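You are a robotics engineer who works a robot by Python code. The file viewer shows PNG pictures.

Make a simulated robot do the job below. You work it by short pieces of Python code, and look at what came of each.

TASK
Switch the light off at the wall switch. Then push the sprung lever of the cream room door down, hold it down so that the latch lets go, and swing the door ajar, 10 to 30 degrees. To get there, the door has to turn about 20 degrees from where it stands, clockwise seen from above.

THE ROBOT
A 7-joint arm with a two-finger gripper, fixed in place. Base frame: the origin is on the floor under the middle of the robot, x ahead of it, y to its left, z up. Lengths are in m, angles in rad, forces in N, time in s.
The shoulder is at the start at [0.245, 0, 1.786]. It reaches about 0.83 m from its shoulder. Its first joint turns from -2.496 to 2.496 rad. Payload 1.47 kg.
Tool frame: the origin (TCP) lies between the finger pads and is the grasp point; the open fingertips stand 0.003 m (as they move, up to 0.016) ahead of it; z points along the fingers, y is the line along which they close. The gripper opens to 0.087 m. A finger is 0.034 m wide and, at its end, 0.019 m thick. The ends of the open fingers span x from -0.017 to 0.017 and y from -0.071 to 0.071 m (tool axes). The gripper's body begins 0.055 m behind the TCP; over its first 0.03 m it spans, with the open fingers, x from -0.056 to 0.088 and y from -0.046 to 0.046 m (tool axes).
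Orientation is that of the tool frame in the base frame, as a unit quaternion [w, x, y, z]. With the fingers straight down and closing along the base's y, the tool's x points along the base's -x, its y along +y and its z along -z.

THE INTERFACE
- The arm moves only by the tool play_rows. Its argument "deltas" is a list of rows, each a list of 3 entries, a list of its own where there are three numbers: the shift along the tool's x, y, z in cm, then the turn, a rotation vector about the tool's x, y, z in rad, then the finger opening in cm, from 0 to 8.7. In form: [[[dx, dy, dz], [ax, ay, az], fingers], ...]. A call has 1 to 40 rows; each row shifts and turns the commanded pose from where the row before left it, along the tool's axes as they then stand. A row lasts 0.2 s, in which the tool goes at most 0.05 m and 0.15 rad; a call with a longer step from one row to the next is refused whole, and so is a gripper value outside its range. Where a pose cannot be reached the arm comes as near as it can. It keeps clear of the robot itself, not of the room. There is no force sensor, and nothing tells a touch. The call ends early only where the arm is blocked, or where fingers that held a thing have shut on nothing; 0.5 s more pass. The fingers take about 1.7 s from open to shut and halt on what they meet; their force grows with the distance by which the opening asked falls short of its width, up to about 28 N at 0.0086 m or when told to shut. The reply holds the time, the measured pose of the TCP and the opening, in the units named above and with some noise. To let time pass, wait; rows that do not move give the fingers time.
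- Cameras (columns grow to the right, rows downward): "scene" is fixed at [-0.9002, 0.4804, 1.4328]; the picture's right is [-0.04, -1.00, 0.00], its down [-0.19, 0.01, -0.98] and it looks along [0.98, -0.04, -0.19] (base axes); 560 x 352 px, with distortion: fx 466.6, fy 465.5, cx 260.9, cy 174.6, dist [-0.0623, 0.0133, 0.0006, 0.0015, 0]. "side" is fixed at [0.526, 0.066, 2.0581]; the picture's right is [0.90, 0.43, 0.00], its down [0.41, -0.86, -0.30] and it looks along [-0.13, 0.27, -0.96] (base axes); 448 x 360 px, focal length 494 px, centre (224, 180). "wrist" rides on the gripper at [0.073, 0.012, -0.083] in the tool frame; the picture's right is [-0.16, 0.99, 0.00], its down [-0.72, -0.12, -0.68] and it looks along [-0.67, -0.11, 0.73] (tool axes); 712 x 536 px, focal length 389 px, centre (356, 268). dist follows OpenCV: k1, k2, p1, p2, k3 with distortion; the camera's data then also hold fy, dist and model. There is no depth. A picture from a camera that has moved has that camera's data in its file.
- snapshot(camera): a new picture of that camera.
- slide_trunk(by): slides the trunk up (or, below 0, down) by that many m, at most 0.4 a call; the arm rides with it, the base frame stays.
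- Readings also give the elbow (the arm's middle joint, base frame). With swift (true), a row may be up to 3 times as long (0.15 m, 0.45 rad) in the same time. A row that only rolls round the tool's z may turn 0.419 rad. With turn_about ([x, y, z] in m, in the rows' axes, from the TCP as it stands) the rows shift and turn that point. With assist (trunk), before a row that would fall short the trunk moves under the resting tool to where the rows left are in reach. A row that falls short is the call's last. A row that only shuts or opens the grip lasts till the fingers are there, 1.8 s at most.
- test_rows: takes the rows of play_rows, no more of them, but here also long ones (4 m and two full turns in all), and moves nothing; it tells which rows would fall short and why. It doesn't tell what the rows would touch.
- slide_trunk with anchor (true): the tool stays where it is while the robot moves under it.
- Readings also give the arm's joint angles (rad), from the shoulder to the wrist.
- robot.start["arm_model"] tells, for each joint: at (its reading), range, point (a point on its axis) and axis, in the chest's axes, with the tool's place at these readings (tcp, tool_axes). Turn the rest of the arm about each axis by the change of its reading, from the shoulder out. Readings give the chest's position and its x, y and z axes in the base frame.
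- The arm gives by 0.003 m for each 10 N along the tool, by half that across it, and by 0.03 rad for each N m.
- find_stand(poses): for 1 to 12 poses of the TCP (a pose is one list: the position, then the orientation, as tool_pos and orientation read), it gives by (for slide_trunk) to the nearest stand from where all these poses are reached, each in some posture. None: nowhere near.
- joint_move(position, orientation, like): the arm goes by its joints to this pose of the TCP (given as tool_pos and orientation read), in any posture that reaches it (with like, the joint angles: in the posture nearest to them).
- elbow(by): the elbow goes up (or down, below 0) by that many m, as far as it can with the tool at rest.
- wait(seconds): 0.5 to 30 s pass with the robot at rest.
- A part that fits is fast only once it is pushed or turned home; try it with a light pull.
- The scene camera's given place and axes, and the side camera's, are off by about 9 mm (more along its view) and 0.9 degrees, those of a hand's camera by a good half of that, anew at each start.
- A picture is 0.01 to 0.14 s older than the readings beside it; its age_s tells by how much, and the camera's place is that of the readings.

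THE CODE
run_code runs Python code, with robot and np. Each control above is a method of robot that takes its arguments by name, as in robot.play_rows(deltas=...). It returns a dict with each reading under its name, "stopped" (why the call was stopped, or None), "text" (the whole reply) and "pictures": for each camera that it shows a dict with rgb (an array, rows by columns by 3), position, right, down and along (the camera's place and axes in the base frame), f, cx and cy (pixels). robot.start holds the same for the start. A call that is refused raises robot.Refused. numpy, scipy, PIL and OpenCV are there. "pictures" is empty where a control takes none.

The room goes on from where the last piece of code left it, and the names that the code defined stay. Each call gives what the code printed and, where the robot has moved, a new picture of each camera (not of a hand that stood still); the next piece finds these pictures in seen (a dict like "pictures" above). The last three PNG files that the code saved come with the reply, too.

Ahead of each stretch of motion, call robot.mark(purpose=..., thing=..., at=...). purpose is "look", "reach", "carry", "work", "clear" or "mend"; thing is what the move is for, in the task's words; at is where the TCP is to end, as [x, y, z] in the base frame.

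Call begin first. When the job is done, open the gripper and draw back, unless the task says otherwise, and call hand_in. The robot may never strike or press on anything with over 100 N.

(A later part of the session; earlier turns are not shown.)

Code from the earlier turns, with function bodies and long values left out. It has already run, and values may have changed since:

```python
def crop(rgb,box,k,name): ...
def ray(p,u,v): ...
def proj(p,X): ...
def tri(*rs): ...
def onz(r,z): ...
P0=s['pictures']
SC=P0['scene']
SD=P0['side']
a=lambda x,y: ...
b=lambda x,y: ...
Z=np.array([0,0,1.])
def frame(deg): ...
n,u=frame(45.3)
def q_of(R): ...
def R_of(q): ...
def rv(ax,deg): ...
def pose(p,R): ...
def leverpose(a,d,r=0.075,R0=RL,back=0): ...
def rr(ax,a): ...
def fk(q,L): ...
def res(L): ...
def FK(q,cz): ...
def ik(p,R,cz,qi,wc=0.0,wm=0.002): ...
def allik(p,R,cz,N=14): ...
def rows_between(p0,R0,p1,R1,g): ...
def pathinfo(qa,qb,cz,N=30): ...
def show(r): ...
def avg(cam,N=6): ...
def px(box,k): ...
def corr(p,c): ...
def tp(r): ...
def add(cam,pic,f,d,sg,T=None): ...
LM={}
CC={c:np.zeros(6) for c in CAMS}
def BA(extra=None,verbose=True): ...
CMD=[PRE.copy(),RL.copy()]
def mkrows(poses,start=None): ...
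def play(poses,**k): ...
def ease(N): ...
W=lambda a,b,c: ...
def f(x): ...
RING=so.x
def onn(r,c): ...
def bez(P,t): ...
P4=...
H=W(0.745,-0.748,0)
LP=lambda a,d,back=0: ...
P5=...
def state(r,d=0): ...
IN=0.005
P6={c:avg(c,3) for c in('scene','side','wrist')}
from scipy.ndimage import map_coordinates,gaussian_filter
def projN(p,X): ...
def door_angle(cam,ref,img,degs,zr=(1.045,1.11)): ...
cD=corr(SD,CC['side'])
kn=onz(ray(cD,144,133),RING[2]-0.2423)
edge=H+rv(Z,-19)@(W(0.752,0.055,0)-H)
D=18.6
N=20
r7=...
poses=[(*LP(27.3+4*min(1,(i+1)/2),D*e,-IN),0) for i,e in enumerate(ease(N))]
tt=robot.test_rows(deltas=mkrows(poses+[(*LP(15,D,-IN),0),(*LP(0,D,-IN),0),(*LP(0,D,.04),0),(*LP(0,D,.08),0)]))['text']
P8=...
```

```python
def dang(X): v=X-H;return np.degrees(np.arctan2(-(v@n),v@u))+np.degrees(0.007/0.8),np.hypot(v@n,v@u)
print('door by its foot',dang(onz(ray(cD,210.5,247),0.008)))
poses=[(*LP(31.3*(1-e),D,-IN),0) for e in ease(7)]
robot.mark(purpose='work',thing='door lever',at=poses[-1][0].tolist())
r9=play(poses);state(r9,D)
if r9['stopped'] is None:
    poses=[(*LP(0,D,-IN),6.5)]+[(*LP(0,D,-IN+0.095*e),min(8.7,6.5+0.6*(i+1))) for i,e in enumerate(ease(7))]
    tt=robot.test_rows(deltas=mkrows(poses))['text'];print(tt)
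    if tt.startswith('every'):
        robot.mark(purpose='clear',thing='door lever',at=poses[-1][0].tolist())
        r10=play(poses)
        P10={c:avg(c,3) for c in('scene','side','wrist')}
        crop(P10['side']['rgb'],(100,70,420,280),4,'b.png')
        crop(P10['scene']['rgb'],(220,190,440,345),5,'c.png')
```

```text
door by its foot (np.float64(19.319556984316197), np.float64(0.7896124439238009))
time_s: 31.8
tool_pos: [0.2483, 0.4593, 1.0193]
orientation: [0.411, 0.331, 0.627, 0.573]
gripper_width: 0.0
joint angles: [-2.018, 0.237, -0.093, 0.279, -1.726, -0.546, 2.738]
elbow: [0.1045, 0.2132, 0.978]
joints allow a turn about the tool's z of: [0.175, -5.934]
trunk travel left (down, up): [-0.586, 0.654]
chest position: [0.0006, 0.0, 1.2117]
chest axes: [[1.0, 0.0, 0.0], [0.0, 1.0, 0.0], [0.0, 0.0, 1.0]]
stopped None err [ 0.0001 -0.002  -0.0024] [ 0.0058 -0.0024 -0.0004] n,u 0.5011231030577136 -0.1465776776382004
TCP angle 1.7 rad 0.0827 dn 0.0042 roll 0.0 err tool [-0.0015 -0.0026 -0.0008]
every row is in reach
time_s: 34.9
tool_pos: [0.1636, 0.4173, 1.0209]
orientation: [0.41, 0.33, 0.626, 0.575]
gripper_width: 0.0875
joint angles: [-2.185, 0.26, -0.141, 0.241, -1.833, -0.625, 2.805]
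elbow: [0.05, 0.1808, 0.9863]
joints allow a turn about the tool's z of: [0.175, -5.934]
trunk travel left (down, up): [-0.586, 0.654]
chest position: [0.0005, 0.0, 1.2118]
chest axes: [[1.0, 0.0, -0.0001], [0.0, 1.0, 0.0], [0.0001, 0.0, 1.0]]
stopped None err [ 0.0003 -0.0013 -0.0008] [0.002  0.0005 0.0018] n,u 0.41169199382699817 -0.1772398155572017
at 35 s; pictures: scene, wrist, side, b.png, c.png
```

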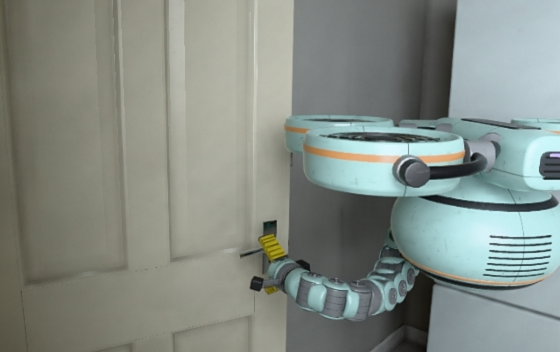

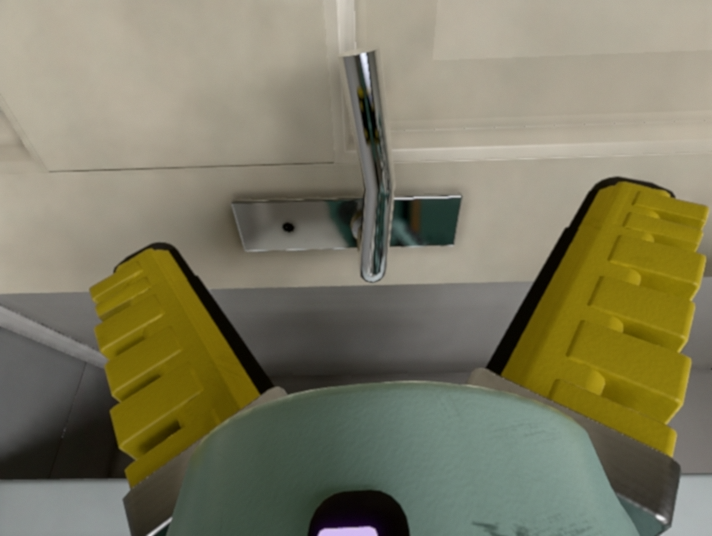

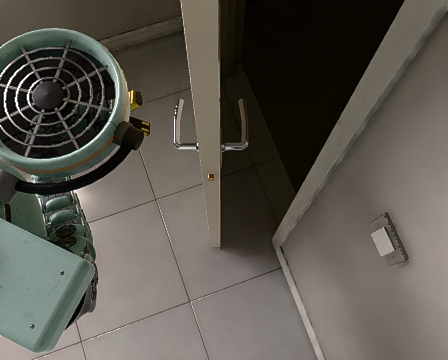

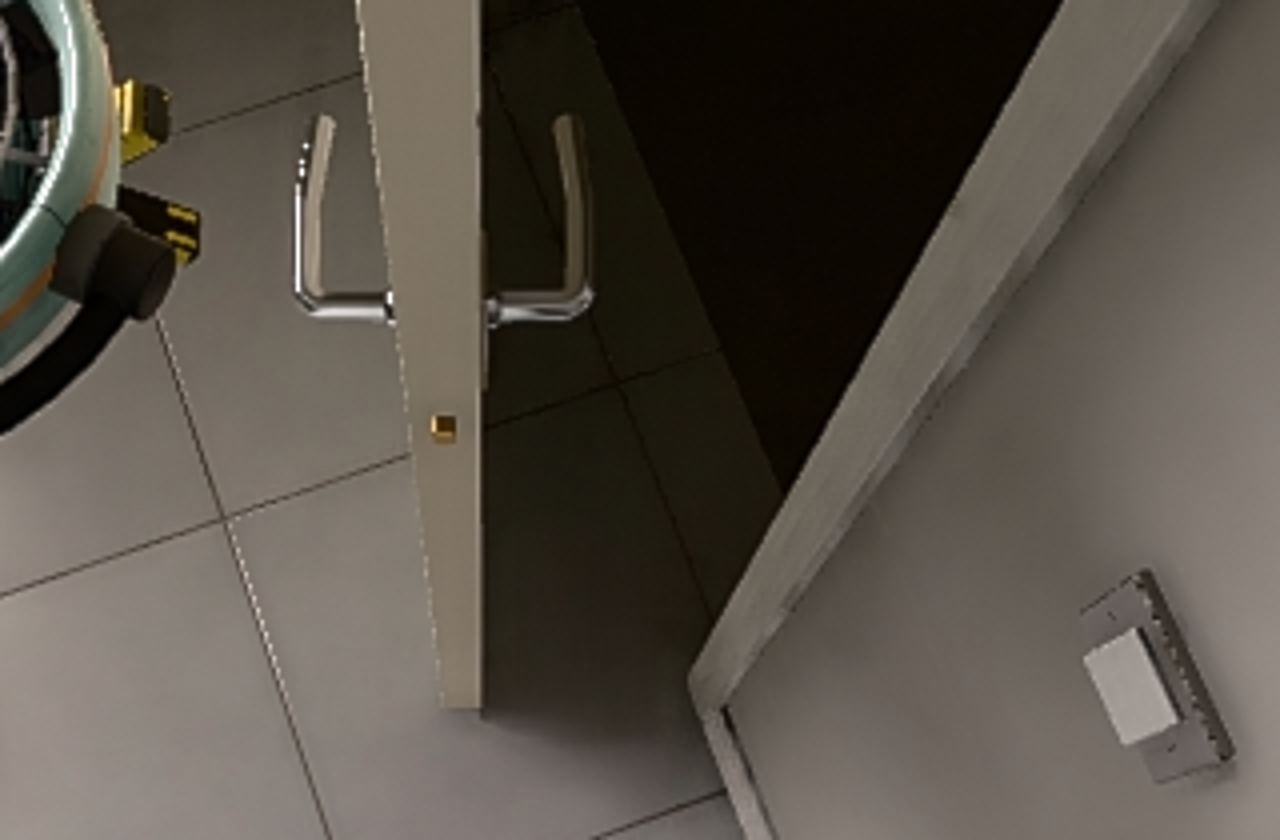

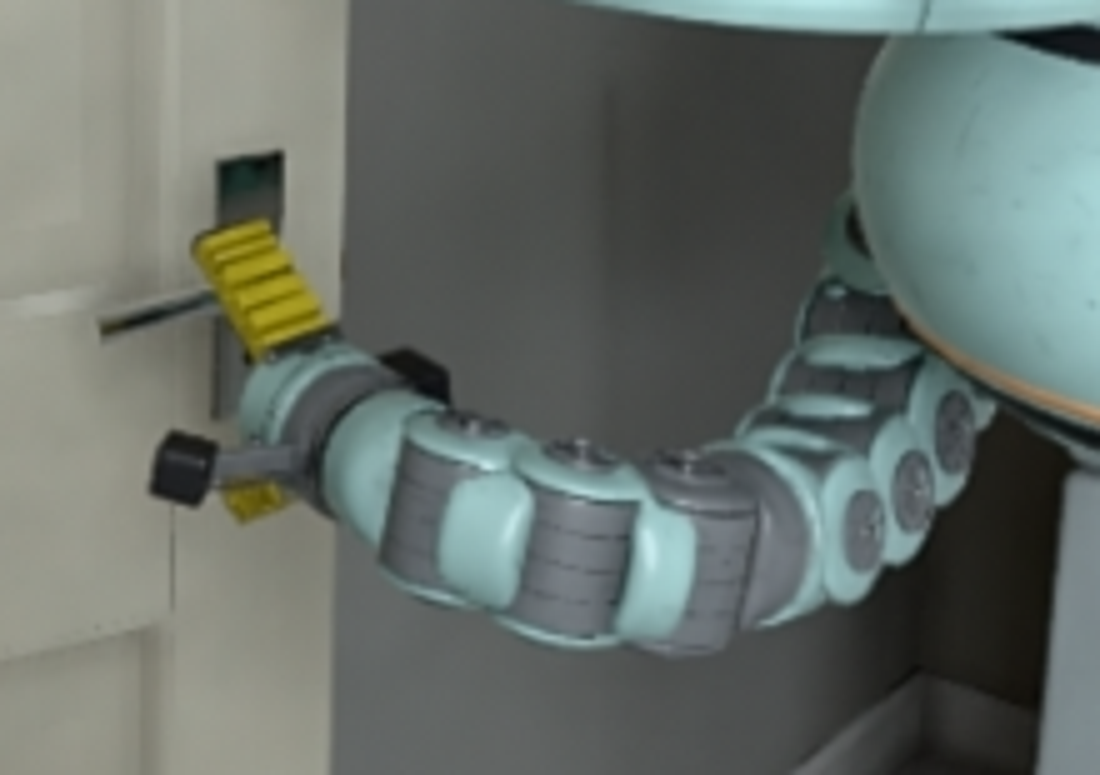

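```python
cS=corr(SC,CC['scene']);cW=corr(P10['wrist'],CC['wrist'])
for k,sp,wp in(('plate TL',(218,160),(461.5,195)),('plate TR',(284,151),(455,245)),('lever tip',(100,330),(360,53))):
    X,e=tri(ray(cS,*px((220,190),5)(*sp)),ray(cW,*wp));X2=onz(ray(cS,*px((220,190),5)(*sp)),LM[k][2]);print(k,dang(X)[0]-dang(LM[k])[0],dang(X2)[0]-dang(LM[k])[0],np.round(e,4))
print('foot',dang(onz(ray(cD,*px((100,70),4)(443,709)),0.008)))
for P in(P8,P10): print(P['side']['rgb'][40,178:192,0])
```

```text
plate TL 19.790694229080458 20.21165755073616 [0.0002 0.0002]
plate TR 19.971587683839683 20.398532406199447 [0.0004 0.0004]
lever tip 19.960891364864885 19.814773181352052 [0.0004 0.0004]
foot (np.float64(19.356749990865936), np.float64(0.7890789407825047))
[ 49  50  49  48  45  43  31  53 158 123 123 124 125 125]
[ 50  50  49  45  45  40  55 171 125 121 124 123 124 124]
at 35 s; pictures: none, as the robot has not moved
```

Request:
hand_in()

```text
Handed in.
```

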